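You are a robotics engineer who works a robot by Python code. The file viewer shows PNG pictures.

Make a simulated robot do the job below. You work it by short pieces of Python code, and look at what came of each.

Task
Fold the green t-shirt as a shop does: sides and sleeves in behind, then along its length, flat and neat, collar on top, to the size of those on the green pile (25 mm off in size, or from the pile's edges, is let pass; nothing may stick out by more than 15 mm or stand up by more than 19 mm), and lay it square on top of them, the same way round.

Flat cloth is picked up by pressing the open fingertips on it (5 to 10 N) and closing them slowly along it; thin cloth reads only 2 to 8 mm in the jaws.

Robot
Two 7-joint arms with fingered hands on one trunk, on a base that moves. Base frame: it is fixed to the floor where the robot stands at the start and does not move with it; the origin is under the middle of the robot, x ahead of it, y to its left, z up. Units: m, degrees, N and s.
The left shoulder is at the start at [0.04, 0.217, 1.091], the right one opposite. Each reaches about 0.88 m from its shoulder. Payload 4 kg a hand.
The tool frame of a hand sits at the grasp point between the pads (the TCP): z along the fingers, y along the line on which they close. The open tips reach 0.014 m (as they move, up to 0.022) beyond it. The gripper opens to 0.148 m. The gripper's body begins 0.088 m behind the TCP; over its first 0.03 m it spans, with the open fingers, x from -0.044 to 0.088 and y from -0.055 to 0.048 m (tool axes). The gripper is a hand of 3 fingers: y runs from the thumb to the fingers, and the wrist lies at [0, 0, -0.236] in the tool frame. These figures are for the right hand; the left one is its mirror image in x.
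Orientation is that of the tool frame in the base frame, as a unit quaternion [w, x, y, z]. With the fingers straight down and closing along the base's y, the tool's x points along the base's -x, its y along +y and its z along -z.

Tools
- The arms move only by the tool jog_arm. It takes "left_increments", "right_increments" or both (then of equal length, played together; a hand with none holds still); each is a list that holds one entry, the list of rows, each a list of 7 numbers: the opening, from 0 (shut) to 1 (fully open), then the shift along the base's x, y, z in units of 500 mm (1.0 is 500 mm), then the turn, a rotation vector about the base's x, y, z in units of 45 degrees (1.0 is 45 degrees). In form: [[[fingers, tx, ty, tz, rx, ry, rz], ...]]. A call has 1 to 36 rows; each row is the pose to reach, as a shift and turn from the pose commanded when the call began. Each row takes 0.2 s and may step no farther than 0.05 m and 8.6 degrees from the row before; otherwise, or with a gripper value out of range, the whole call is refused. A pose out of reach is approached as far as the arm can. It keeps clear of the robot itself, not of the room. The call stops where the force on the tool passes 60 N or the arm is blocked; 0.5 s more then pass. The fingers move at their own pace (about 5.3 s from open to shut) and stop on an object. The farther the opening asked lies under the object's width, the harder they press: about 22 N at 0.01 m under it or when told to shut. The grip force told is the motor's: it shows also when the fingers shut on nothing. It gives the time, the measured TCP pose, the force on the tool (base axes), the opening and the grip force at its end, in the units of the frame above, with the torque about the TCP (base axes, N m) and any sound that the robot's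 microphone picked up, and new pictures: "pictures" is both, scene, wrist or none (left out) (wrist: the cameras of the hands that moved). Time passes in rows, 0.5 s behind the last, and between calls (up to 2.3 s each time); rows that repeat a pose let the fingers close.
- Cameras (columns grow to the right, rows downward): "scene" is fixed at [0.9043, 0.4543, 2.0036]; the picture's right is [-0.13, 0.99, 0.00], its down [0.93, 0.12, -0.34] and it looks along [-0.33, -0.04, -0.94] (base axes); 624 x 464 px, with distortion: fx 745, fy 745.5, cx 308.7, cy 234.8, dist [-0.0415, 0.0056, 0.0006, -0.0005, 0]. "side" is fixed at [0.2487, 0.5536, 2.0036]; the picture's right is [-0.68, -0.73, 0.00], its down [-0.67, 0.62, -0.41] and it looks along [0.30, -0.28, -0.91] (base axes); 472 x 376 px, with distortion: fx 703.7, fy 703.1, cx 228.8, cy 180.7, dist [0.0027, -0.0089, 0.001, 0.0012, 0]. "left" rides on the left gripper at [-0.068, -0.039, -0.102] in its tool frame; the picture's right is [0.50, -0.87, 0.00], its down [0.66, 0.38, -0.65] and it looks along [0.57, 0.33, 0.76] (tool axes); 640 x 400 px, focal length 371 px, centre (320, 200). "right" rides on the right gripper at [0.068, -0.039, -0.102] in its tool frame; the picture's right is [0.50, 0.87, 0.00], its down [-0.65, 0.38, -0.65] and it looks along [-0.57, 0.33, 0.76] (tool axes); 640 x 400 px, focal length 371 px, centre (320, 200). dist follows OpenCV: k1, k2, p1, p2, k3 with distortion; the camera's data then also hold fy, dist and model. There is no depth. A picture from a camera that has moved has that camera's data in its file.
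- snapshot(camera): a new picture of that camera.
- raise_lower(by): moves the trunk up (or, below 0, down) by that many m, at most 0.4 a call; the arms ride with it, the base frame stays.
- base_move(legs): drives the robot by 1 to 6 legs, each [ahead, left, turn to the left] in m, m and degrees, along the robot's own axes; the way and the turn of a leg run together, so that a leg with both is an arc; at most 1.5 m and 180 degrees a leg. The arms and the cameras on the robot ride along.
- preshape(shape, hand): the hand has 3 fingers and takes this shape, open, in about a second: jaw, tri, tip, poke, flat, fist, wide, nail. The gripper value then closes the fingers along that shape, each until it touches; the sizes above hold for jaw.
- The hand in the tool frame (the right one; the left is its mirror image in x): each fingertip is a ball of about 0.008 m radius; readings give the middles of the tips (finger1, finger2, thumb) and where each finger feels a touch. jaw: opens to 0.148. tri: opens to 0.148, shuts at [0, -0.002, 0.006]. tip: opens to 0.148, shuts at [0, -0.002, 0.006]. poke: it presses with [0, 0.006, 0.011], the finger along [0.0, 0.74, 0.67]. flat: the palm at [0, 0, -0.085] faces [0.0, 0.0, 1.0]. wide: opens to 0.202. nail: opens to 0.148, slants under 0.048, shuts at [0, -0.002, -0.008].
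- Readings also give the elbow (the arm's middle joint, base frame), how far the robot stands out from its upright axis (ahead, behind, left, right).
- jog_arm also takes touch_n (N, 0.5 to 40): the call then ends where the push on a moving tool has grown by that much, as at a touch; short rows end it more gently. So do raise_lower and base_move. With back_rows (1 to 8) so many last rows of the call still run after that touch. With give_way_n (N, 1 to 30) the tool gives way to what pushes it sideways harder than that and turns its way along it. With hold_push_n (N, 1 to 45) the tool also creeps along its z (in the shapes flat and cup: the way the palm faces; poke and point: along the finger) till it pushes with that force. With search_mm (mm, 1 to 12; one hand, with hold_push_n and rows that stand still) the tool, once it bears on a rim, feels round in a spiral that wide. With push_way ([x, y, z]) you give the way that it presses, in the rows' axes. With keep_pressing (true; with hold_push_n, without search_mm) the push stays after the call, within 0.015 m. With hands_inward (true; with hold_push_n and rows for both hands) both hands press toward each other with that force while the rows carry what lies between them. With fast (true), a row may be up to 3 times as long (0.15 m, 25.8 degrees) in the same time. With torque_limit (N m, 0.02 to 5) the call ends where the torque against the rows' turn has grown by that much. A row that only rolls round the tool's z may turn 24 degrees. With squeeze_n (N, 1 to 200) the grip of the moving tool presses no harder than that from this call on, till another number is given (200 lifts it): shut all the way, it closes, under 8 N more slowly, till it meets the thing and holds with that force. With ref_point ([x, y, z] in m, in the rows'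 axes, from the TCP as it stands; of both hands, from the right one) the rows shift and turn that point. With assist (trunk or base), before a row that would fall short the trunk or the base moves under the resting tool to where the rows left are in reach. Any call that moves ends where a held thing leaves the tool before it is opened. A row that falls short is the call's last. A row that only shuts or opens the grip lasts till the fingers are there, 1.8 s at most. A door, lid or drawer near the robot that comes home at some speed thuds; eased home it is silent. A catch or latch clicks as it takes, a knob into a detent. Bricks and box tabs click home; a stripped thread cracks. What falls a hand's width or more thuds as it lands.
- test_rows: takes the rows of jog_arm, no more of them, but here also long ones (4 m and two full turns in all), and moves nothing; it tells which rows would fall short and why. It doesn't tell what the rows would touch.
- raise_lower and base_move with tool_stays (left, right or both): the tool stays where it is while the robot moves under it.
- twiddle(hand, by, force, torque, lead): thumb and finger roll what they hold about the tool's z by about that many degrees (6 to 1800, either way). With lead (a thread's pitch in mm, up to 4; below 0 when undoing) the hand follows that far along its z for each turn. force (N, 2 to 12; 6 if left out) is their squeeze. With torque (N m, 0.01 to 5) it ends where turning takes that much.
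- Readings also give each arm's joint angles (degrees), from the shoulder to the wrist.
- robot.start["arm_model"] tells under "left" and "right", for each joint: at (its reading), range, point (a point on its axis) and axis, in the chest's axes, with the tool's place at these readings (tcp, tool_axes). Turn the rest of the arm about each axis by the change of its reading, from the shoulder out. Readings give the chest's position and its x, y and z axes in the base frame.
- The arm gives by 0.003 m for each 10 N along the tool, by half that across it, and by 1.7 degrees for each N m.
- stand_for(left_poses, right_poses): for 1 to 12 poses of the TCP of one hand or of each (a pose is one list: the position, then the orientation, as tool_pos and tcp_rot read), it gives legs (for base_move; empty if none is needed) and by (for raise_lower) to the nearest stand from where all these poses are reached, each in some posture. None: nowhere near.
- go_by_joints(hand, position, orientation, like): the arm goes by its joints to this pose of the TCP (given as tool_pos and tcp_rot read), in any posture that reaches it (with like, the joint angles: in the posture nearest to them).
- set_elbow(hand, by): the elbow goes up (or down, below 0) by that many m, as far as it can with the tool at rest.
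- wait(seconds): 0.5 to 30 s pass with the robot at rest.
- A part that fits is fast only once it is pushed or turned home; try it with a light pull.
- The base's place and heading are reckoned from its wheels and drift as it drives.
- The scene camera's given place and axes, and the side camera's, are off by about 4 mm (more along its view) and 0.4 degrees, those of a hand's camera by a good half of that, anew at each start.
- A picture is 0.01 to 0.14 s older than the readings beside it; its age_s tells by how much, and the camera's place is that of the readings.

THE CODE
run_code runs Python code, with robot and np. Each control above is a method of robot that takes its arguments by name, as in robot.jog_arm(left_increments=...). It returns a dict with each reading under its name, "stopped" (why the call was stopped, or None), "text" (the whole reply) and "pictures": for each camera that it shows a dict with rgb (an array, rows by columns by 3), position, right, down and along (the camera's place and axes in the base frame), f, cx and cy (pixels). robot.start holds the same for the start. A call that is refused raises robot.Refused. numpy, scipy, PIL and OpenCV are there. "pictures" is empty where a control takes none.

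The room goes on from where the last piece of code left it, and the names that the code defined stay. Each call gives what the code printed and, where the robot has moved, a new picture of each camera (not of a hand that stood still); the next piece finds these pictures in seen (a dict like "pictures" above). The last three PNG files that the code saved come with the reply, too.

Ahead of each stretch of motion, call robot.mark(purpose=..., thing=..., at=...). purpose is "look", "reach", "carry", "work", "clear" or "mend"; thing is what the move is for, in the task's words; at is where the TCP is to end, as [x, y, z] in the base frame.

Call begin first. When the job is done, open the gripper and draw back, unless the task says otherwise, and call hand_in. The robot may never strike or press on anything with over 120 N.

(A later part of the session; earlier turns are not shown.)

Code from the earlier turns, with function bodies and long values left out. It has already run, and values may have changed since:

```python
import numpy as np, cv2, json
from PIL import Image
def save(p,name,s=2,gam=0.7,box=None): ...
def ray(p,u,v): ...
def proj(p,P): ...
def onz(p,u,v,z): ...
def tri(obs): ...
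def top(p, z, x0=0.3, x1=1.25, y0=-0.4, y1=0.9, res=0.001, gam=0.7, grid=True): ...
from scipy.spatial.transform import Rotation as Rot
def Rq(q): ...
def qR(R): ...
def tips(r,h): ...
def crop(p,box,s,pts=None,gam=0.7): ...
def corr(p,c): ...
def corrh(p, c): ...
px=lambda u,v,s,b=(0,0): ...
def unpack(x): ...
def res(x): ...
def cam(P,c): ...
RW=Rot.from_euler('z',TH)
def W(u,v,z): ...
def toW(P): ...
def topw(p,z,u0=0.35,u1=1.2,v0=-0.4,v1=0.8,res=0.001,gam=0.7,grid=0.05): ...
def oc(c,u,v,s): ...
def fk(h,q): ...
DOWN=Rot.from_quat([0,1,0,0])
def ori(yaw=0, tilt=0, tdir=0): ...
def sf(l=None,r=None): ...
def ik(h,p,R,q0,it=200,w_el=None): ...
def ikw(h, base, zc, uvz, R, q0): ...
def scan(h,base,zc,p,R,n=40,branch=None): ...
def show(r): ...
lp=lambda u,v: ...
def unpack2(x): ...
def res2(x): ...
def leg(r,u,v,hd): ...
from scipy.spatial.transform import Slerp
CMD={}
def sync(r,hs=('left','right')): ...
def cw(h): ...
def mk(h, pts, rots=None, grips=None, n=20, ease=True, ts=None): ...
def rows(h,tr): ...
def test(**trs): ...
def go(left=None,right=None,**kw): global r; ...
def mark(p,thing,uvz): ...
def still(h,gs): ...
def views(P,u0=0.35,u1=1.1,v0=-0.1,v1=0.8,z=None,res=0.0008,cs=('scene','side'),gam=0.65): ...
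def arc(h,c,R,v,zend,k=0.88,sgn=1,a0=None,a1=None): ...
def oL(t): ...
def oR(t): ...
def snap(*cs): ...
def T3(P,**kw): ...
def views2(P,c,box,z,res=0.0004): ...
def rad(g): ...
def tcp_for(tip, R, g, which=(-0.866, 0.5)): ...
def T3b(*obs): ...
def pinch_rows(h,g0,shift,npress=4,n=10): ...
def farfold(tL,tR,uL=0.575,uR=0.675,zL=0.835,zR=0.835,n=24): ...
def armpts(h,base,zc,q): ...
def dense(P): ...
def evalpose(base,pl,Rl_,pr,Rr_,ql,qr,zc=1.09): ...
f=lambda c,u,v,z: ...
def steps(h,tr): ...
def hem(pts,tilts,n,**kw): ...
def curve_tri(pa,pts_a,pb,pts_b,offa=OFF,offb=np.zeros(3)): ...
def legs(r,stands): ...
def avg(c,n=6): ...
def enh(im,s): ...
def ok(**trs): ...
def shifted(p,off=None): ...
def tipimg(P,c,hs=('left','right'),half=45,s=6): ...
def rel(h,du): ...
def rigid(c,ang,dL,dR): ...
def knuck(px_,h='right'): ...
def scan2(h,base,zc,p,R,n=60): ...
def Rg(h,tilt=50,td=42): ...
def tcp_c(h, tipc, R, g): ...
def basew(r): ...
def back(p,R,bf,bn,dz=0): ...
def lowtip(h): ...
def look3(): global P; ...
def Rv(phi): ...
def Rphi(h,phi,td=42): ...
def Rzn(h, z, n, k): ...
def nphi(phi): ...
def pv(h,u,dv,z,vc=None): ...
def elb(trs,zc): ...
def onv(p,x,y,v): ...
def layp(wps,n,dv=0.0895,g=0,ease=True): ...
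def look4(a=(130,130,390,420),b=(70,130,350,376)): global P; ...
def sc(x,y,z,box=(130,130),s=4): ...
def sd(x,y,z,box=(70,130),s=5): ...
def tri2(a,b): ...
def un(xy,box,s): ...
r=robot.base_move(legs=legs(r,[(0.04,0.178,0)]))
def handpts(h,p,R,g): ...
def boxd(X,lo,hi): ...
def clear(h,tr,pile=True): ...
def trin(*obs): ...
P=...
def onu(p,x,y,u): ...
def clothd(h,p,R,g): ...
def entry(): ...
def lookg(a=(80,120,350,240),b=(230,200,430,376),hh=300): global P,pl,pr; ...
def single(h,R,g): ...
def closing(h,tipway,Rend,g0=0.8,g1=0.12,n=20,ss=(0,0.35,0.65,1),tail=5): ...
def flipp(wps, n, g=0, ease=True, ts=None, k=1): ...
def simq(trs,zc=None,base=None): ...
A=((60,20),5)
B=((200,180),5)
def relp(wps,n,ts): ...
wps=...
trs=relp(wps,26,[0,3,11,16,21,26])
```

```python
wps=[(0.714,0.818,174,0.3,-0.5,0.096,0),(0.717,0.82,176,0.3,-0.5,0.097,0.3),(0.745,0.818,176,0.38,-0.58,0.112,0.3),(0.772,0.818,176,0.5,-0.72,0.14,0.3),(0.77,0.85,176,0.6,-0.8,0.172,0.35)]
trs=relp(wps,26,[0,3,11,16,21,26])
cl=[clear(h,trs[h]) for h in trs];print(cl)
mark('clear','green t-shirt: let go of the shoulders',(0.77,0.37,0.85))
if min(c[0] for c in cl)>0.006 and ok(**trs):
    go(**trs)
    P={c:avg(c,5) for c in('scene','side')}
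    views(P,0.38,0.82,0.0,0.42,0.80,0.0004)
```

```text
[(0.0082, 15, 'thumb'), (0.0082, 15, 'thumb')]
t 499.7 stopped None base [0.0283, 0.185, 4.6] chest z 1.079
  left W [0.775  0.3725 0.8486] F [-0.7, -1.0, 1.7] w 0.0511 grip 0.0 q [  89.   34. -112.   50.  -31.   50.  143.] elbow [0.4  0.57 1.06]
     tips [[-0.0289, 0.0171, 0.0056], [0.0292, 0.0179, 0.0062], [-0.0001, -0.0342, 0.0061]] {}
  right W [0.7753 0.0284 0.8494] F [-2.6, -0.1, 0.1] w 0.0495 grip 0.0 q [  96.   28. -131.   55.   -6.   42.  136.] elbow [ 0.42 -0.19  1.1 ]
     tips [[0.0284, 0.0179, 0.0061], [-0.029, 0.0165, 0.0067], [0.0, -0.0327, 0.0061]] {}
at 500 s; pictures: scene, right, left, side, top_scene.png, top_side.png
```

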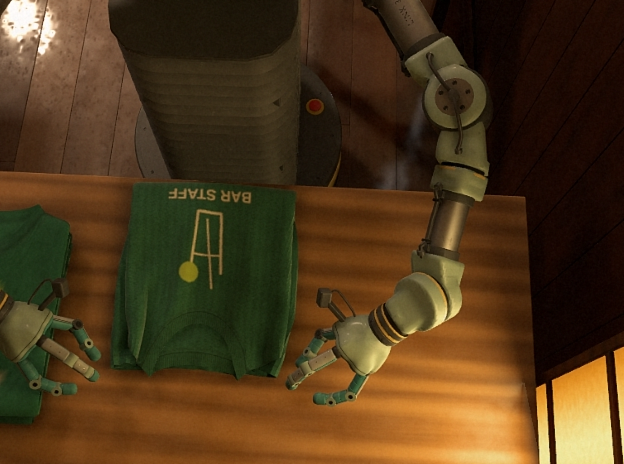

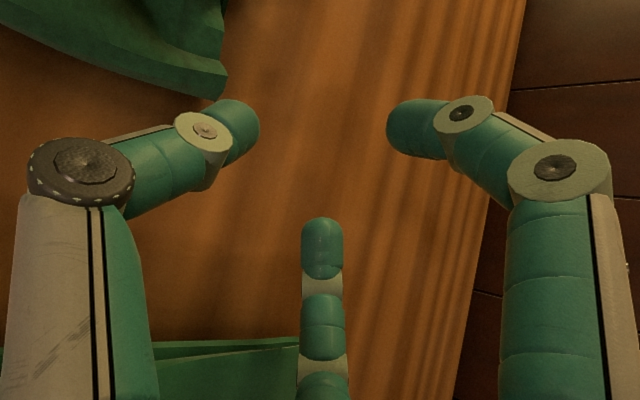

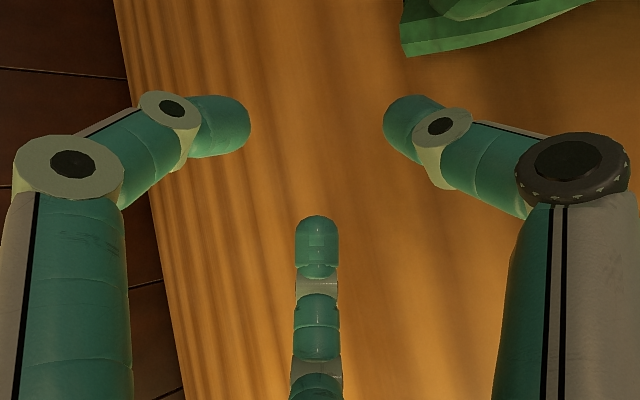

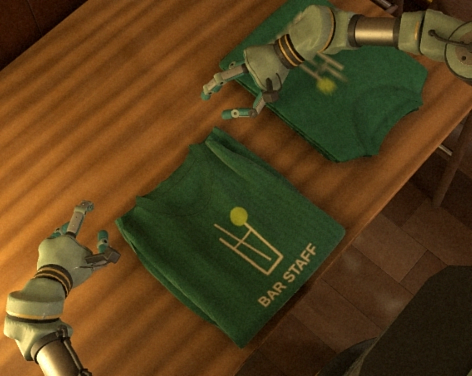

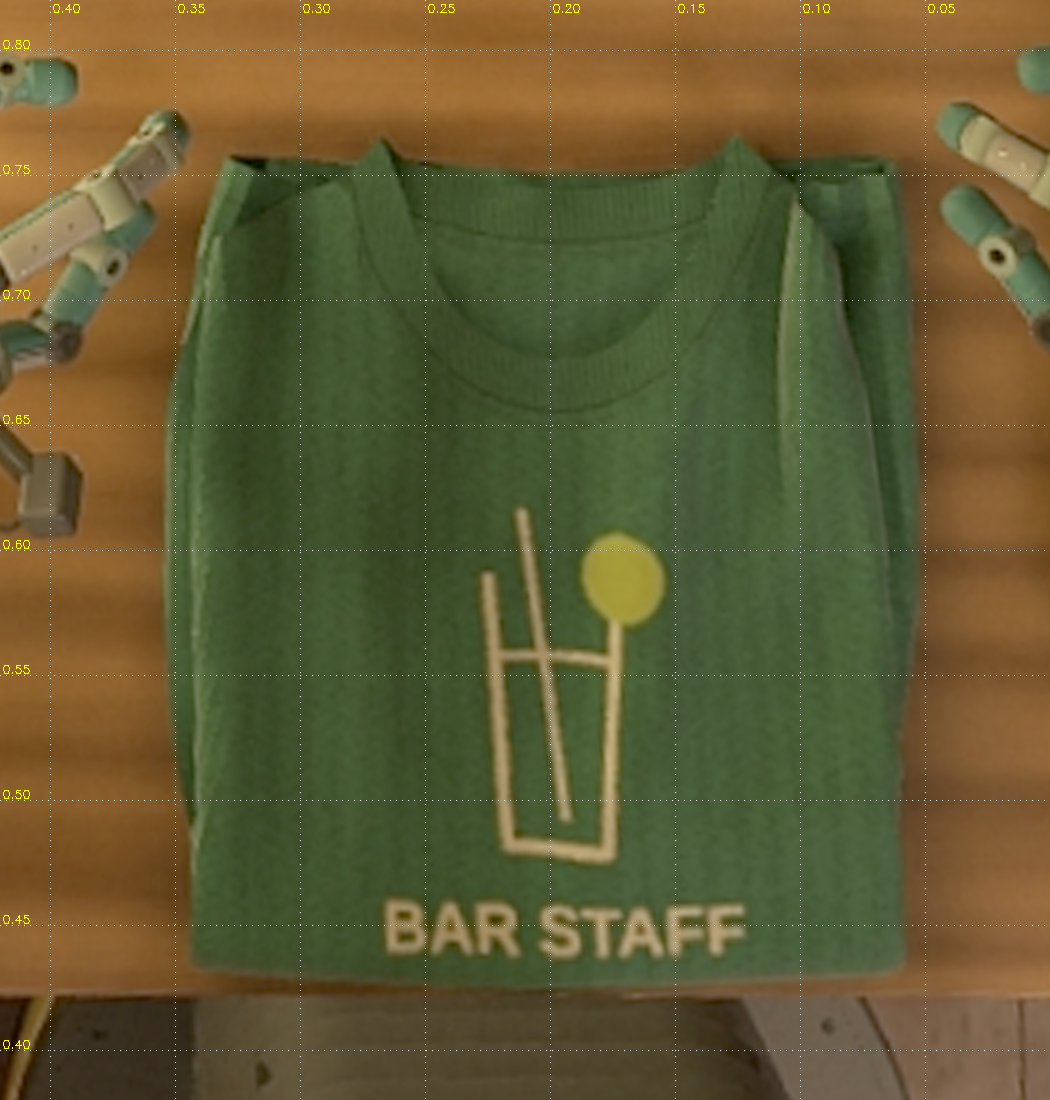

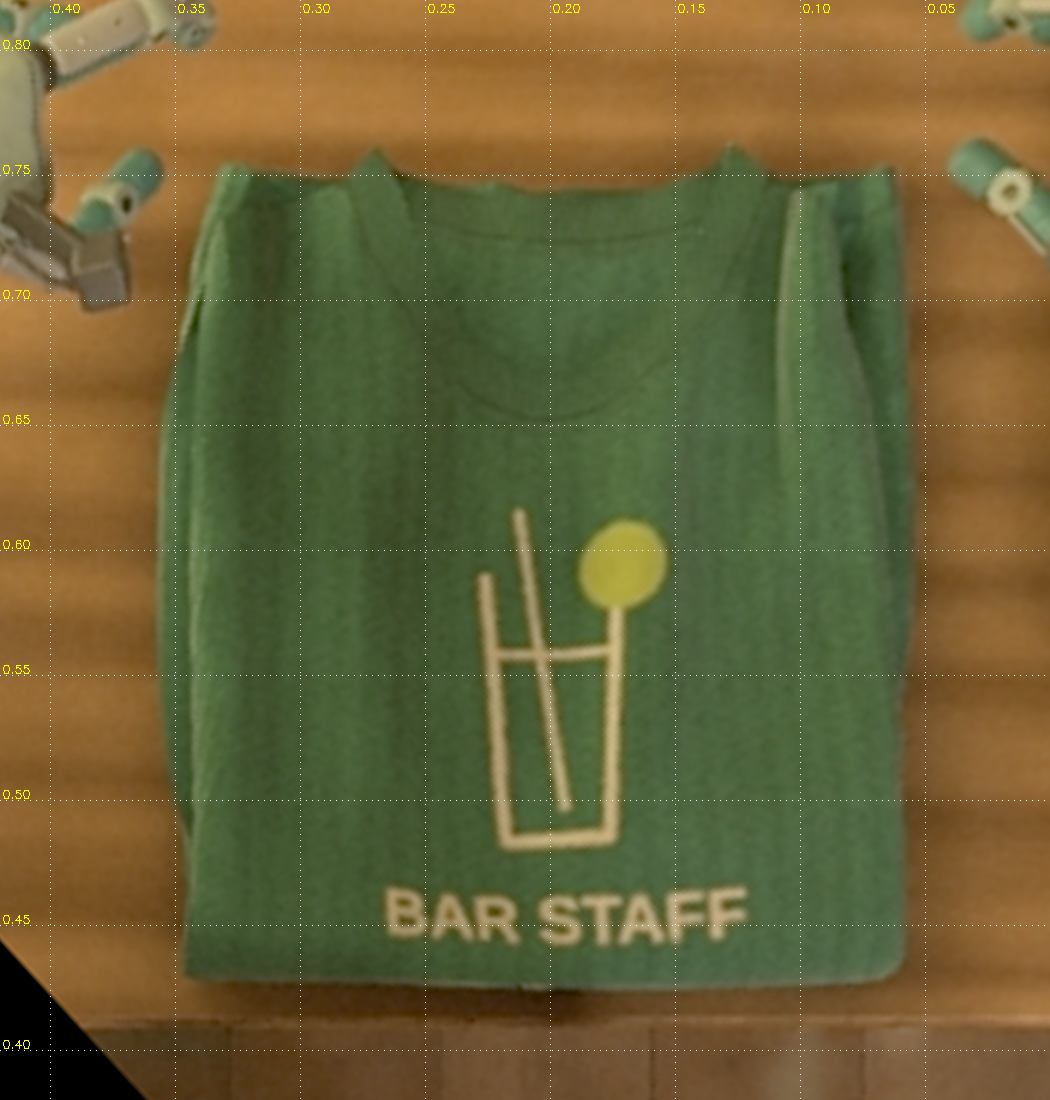

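```python
sl=Slerp([0,1],Rot.concatenate([CMD['right'][1],ori(24)]))
tR=mk('right',[(0.68,0.12,0.895),(0.598,0.198,0.855),(0.59,0.202,0.822)],[sl(0.55),ori(24),ori(24)],[0.72,1,1],n=22,ts=np.array([0,0.45,0.82,1]))
# left hand: toward a vertical pose for the shoulder pinch, single finger on the outer side
for yaw in(180,60,300):
    R=ori(yaw);q=np.array(r['left_joint angles']);s2=Slerp([0,1],Rot.concatenate([CMD['left'][1],R]));E=[]
    for s in np.linspace(0,1,12):
        q,e,el=ikw('left',basew(r),1.079,cw('left')*(1-s)+s*np.array([0.5,0.42,0.88]),s2(s),q);E.append(el[1])
    print(yaw,np.degrees((R*CMD['left'][1].inv()).magnitude()).round(),q.round(),el.round(2),max(E))
print(clear('right',tR),steps('right',tR))
```

```text
180 100.0 [ 130.   35. -144.  111.  -83.   65.  125.] [0.34 0.59 1.26] 0.6100274603891745
60 156.0 [ 122.   38. -147.   89.  158.  -65.  172.] [0.35 0.61 1.22] 0.6137006452946826
300 64.0 [ 113.   22. -147.   52.  -67.  110.  172.] [0.41 0.52 1.19] 0.6048425900653384
(0.024, 21, 'thumb') (np.float64(0.0235), np.float64(8.75))
at 500 s; pictures: none, as the robot has not moved
```

```python
tR=mk('right',[(0.68,0.12,0.895),(0.598,0.198,0.855),(0.59,0.202,0.822)],[sl(0.52),ori(24),ori(24)],[0.72,1,1],n=28,ts=np.array([0,0.45,0.83,1]))
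print((RW.inv()*CMD['left'][1]*DOWN.inv()).as_euler('zxy',degrees=True))
tL=mk('left',[(0.69,0.43,0.885),(0.59,0.46,0.90),(0.51,0.45,0.89)],[ori(215,32,-65),ori(160,12,-75),ori(105)],[0.35,0.35,0.35],n=28,ts=np.array([0,0.3,0.65,1]))
simq({'left':tL,'right':tR});print(clear('left',tL),clear('right',tR),steps('left',tL),steps('right',tR),ok(left=tL,right=tR))
```

```text
[-77.5783 -45.     -36.8699]
left min [  89.   34. -138.   50.  -89.   52.   43.] max [ 128.   43. -113.  108.  -32.   76.  141.] end [ 128.   42. -138.  108.  -89.   75.   43.] err 0.0002 elbow v [0.576 0.63 ]
right min [  96.  -10. -145.   53.  -52.   45.   93.] max [ 117.   27. -131.   71.   -7.   70.  135.] end [ 114.  -10. -145.   71.  -52.   62.   97.] err 0.0001 elbow v [-0.184  0.041]
(0.0404, 0, 'thumb') (0.024, 27, 'thumb') (np.float64(0.0151), np.float64(7.81)) (np.float64(0.0179), np.float64(7.14)) True
at 500 s; pictures: scene, side
```

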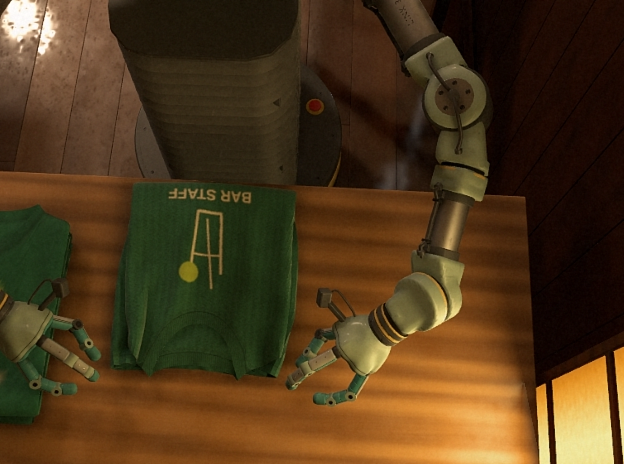

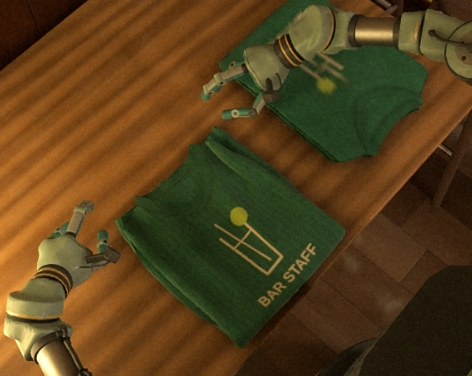

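```python
mark('reach','green t-shirt: press on the packet to turn it collar toward me',(0.59,0.202,0.803))
if ok(left=tL,right=tR):
    go(left=tL,right=tR)
    mark('work','green t-shirt: turn the packet the same way round as the pile',(0.62,0.205,0.802))
    go(right=mk('right',[(0.59,0.202,0.811)],[ori(24)],[1],n=5),hold_push_n=8)
    z=cw('right')[2]
    if z<0.806:
        t=mk('right',[(0.606,0.204,z),(0.614,0.205,z),(0.62,0.205,z)],[ori(24+61),ori(24+122),ori(24+184)],[1,1,1],n=36,ts=np.array([0,1/3,2/3,1]))
        if ok(right=t): go(right=t,hold_push_n=7)
    P={c:avg(c,4) for c in('scene','side')}
    views(P,0.38,0.82,0.0,0.42,0.80,0.0004)
```

```text
t 506.6 stopped None base [0.0283, 0.185, 4.6] chest z 1.0788
  left W [0.5139 0.4502 0.8902] F [0.5, 0.4, 0.2] w 0.0511 grip 0.0 q [ 122.   47. -127.  108.  -97.   85.   42.] elbow [0.32 0.64 1.21]
     tips [[-0.0289, 0.0171, 0.0056], [0.0292, 0.0179, 0.0062], [-0.0001, -0.0342, 0.0061]] {}
  right W [0.5939 0.2017 0.8221] F [-0.6, 0.2, 0.4] w 0.1462 grip 0.1 q [ 108.   -2. -128.   72.  -78.   73.  105.] elbow [ 0.44 -0.    1.18]
     tips [[0.0712, 0.0411, 0.0063], [-0.071, 0.041, 0.0062], [-0.0001, -0.0826, 0.0063]] {}
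t 508.3 stopped None base [0.0283, 0.1849, 4.6] chest z 1.0788
  left W [0.5136 0.4502 0.8903] F [0.3, 0.2, 0.3] w 0.0511 grip 0.1 q [ 122.   47. -127.  108.  -97.   85.   42.] elbow [0.32 0.64 1.21]
     tips [[-0.0289, 0.0171, 0.0056], [0.0292, 0.0179, 0.0062], [-0.0001, -0.0342, 0.0061]] {}
  right W [0.5945 0.2017 0.8016] F [-1.0, -0.5, 6.0] w 0.147 grip 0.1 q [ 106.   -2. -128.   71.  -79.   72.  106.] elbow [ 0.44 -0.    1.16]
     tips [[0.0712, 0.0411, 0.0063], [-0.0719, 0.0416, 0.0056], [-0.0001, -0.0826, 0.0063]] {}
right hand would fall short: row 35, 36 (row 35: joint 5, 7 at its end (1 is at the shoulder); short by 0.002 m and 78.0 degrees; another posture of the arm reaches the last pose; with assist the robot looks for a place from which the rows are in reach)
right fingertips at the last pose, as now bent (base frame): [[0.686, 0.261, 0.794], [0.566, 0.184, 0.794], [0.56, 0.326, 0.794]]
at 509 s; pictures: scene, right, left, side, top_scene.png, top_side.png
```

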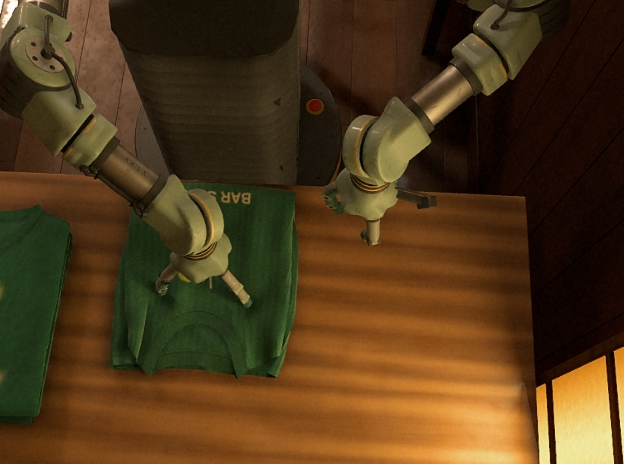

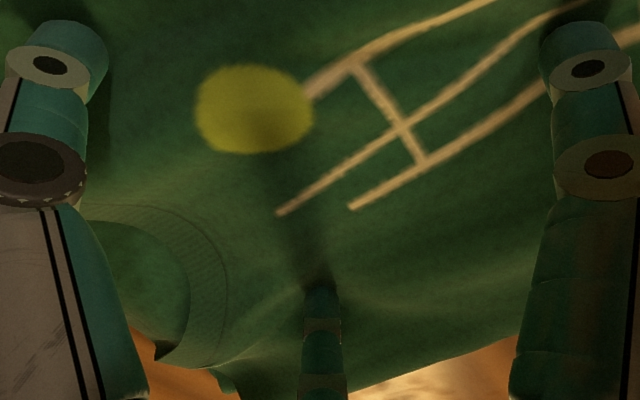

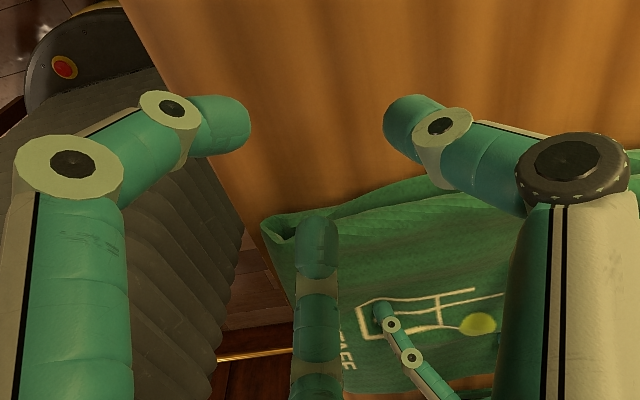

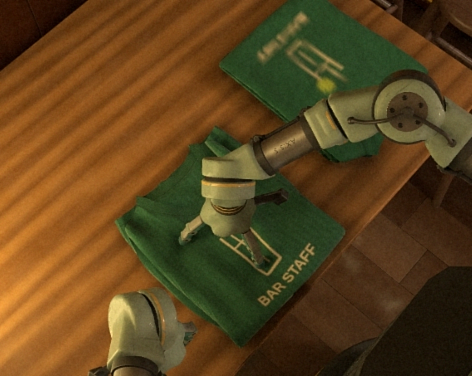

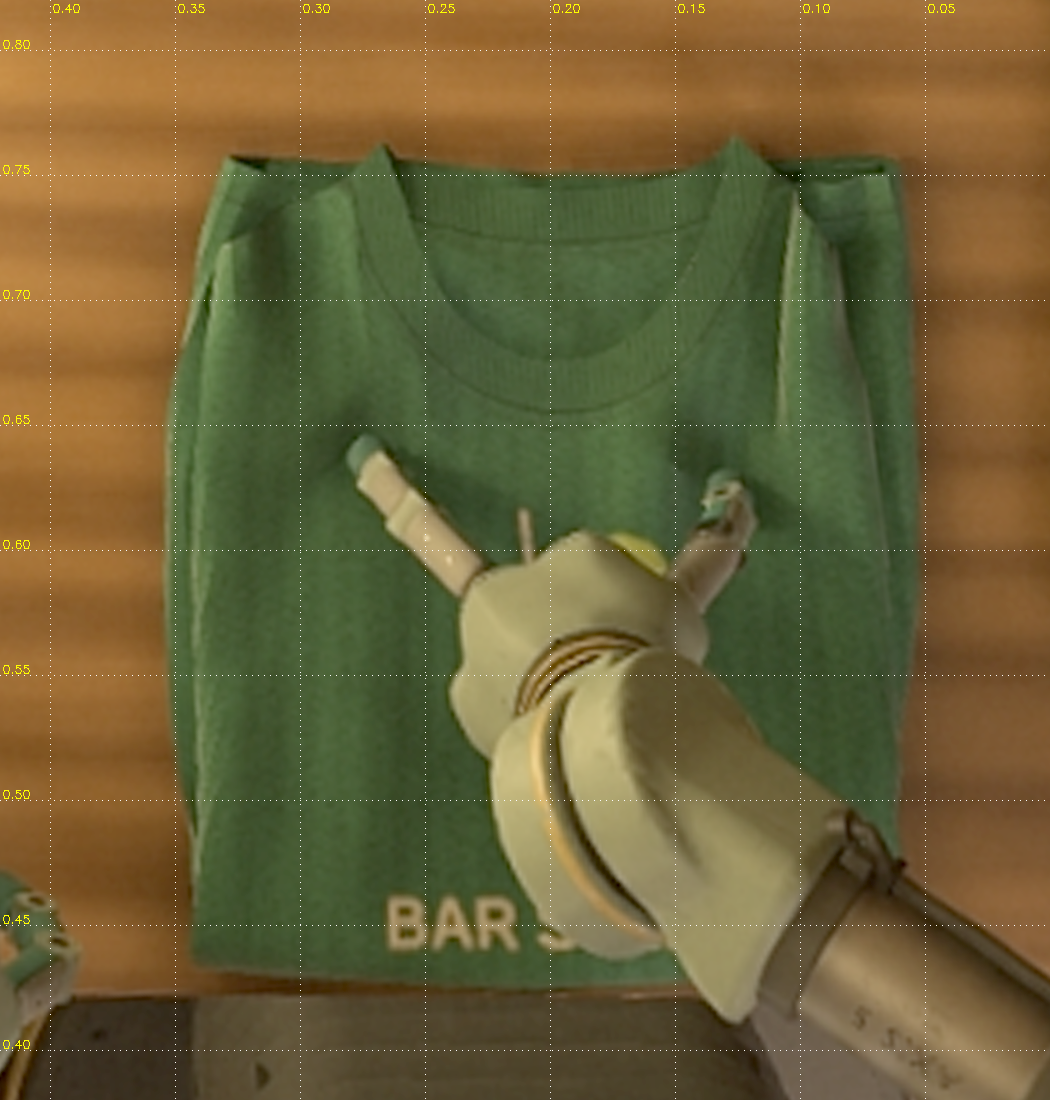

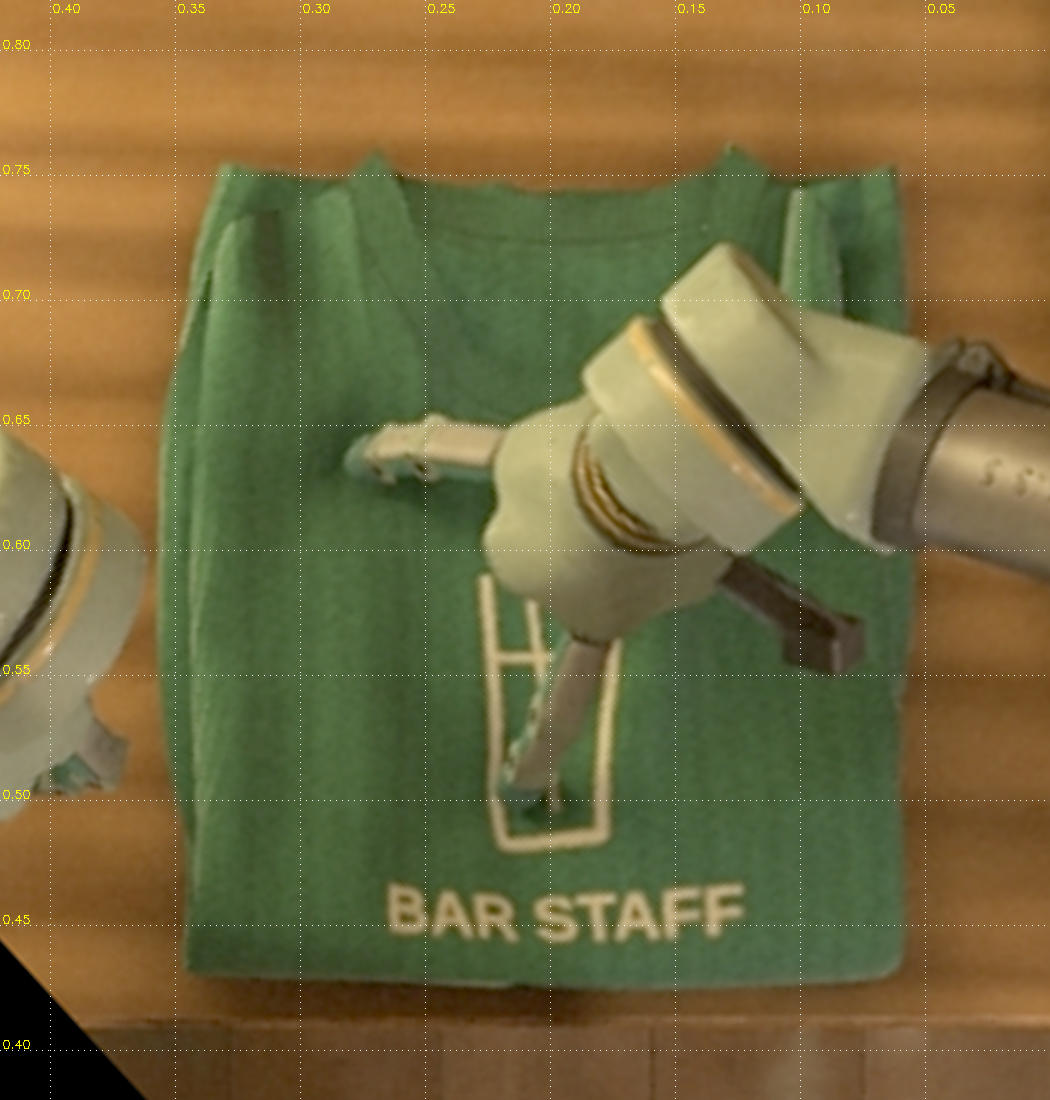

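```python
z=cw('right')[2]
t=mk('right',[(0.604,0.204,z),(0.612,0.205,z)],[ori(24+46),ori(24+92)],[1,1],n=20,ts=np.array([0,0.5,1]),ease=False)
if ok(right=t):
    go(right=t,hold_push_n=7)
    z=cw('right')[2]
    t=mk('right',[(0.617,0.205,z),(0.622,0.205,z)],[ori(116+46),ori(116+92)],[1,1],n=20,ts=np.array([0,0.5,1]),ease=False)
    if ok(right=t): go(right=t,hold_push_n=7)
P={c:avg(c,4) for c in('scene','side')}
views(P,0.38,0.82,0.0,0.42,0.80,0.0004)
```

```text
t 514.7 stopped None base [0.0283, 0.185, 4.6] chest z 1.0788
  left W [0.5136 0.4501 0.8904] F [0.4, 0.5, 0.3] w 0.0511 grip 0.0 q [ 122.   47. -127.  108.  -97.   85.   42.] elbow [0.32 0.64 1.21]
     tips [[-0.0289, 0.0171, 0.0056], [0.0292, 0.0179, 0.0062], [-0.0001, -0.0342, 0.0061]] {}
  right W [0.6167 0.2054 0.8007] F [0.0, -0.2, 7.7] w 0.1478 grip 0.0 q [ 102.   -3. -124.   63.  -83.   78.    8.] elbow [0.44 0.   1.14]
     tips [[0.0712, 0.0411, 0.0063], [-0.0712, 0.0408, 0.0057], [-0.0001, -0.0826, 0.0063]] {}
t 519.5 stopped None base [0.0283, 0.185, 4.6] chest z 1.0788
  left W [0.5135 0.4502 0.8904] F [0.7, 0.2, 0.3] w 0.0511 grip 0.2 q [ 122.   47. -127.  108.  -97.   85.   42.] elbow [0.32 0.64 1.21]
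     tips [[-0.0289, 0.0171, 0.0056], [0.0292, 0.0179, 0.0062], [-0.0001, -0.0342, 0.0061]] {}
  right W [0.625  0.2056 0.8008] F [-0.5, 1.1, 7.2] w 0.147 grip 0.0 q [ 100.   -3. -122.   60.  -86.   80.  -86.] elbow [0.45 0.   1.13]
     tips [[0.0712, 0.0411, 0.0063], [-0.0712, 0.0408, 0.0057], [0.0, -0.0807, 0.0062]] {}
at 520 s; pictures: scene, right, side, top_scene.png, top_side.png
```

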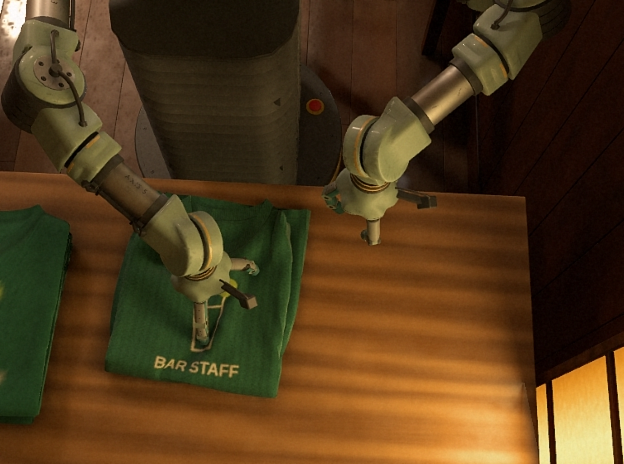

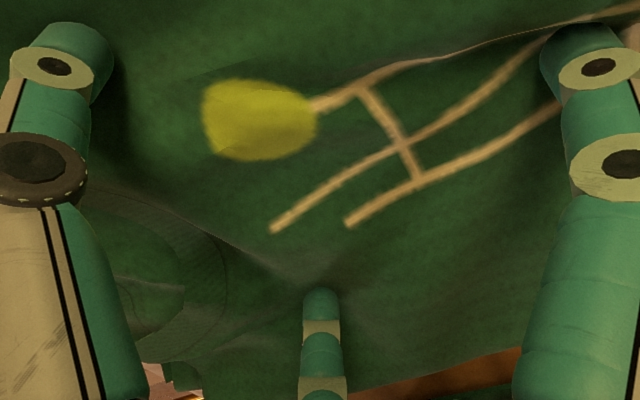

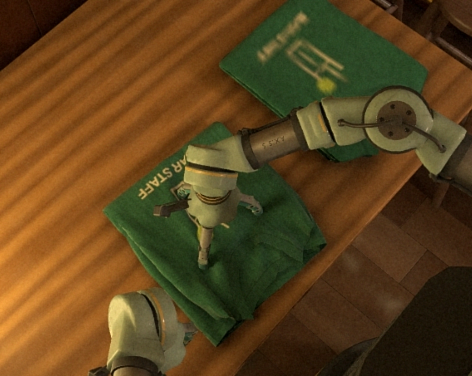

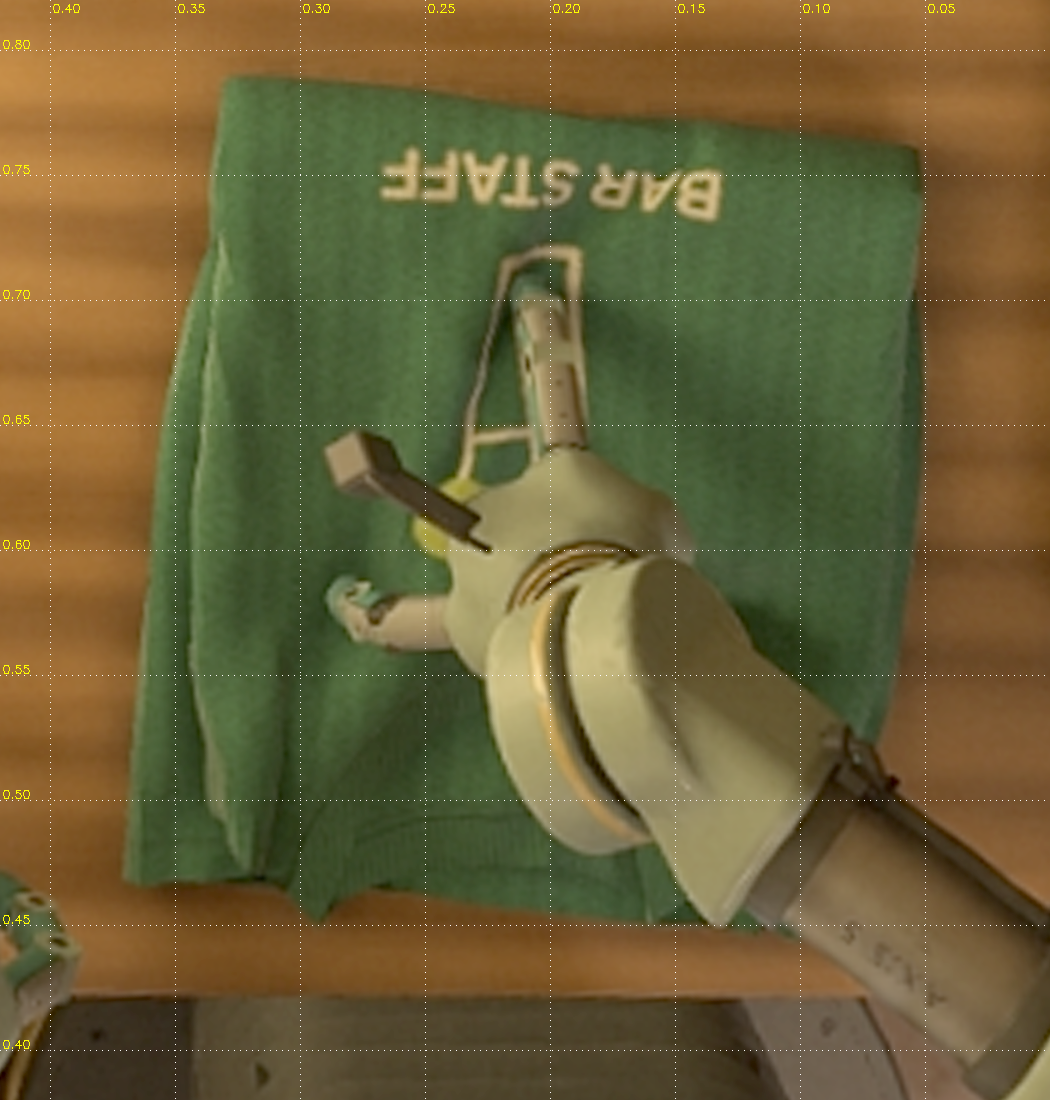

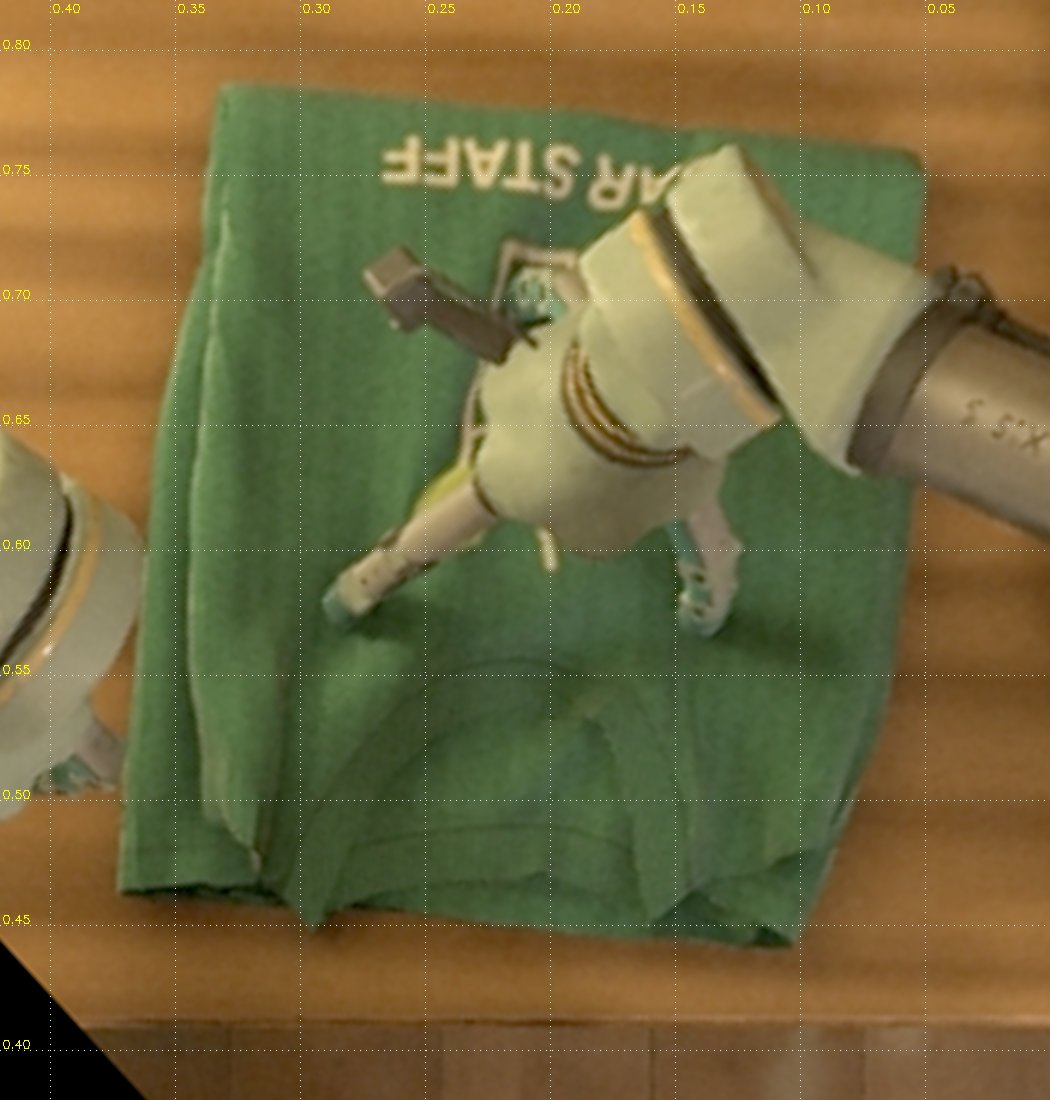

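```python
z=cw('right')[2]
t=mk('right',[(0.623,0.204,z)],[ori(208+7)],[1],n=4)
if ok(right=t): go(right=t,hold_push_n=7)
sync(r)
mark('reach','green t-shirt: the two shoulders, to draw the front forward over the hem',(0.49,0.085,0.81))
tR=mk('right',[(0.622,0.203,0.84),(0.56,0.13,0.885),(0.50,0.075,0.885)],[ori(215),ori(228),ori(240)],[1,0.65,0.35],n=20,ts=np.array([0,0.18,0.6,1]))
tL=mk('left',[(0.505,0.41,0.89),(0.50,0.37,0.887),(0.50,0.335,0.885)],[ori(50),ori(-5),ori(-60)],[0.35]*3,n=20,ease=False,ts=np.array([0,1/3,2/3,1]))
simq({'left':tL,'right':tR})
if ok(left=tL,right=tR):
    go(left=tL,right=tR)
    P=snap('left','right');P.update({c:avg(c,4) for c in('scene','side')})
    Image.fromarray(np.vstack([crop(P['left'],(0,0,640,400),2,gam=0.5),crop(P['right'],(0,0,640,400),2,gam=0.5)])).save('hands.png')
    views(P,0.38,0.82,0.0,0.42,0.80,0.0004)
```

```text
t 521.6 stopped None base [0.0283, 0.185, 4.6] chest z 1.0788
  left W [0.5136 0.4502 0.8904] F [0.8, 0.3, 0.7] w 0.0511 grip 0.1 q [ 122.   47. -127.  108.  -97.   85.   42.] elbow [0.32 0.64 1.21]
     tips [[-0.0289, 0.0171, 0.0056], [0.0292, 0.0179, 0.0062], [-0.0001, -0.0342, 0.0061]] {}
  right W [0.627  0.2038 0.8007] F [-0.9, 1.6, 7.2] w 0.1478 grip 0.0 q [ 100.   -3. -122.   59.  -86.   81.  -94.] elbow [0.45 0.01 1.13]
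     tips [[0.0712, 0.0411, 0.0063], [-0.0712, 0.0408, 0.0057], [0.0, -0.0827, 0.0063]] {}
left min [ 119.   31. -127.  108.  -97.   78. -104.] max [ 121.   46. -124.  111.  -93.   85.   35.] end [ 119.   31. -124.  110.  -93.   78. -104.] err 0.0001 elbow v [0.563 0.641]
right min [ 100.   -3. -122.   58.  -91.   77. -100.] max [ 118.   23. -120.  108.  -85.   85.  -95.] end [ 118.   23. -122.  108.  -91.   77. -100.] err 0.0002 elbow v [-0.16   0.009]
t 526.6 stopped None base [0.0283, 0.185, 4.6] chest z 1.0789
  left W [0.5044 0.334  0.8851] F [0.2, 0.2, 0.0] w 0.0511 grip 0.0 q [ 120.   32. -124.  110.  -93.   78. -105.] elbow [0.37 0.56 1.23]
     tips [[-0.0289, 0.0171, 0.0056], [0.0292, 0.0179, 0.0062], [-0.0001, -0.0342, 0.0061]] {}
  right W [0.5044 0.0738 0.8822] F [-0.2, 0.6, -0.1] w 0.0519 grip 0.1 q [ 118.   24. -122.  109.  -92.   76.  -98.] elbow [ 0.4  -0.16  1.23]
     tips [[0.029, 0.0169, 0.0056], [-0.0291, 0.0174, 0.0062], [0.0002, -0.0343, 0.0055]] {}
at 527 s; pictures: scene, right, left, side, hands.png, top_scene.png, top_side.png
```

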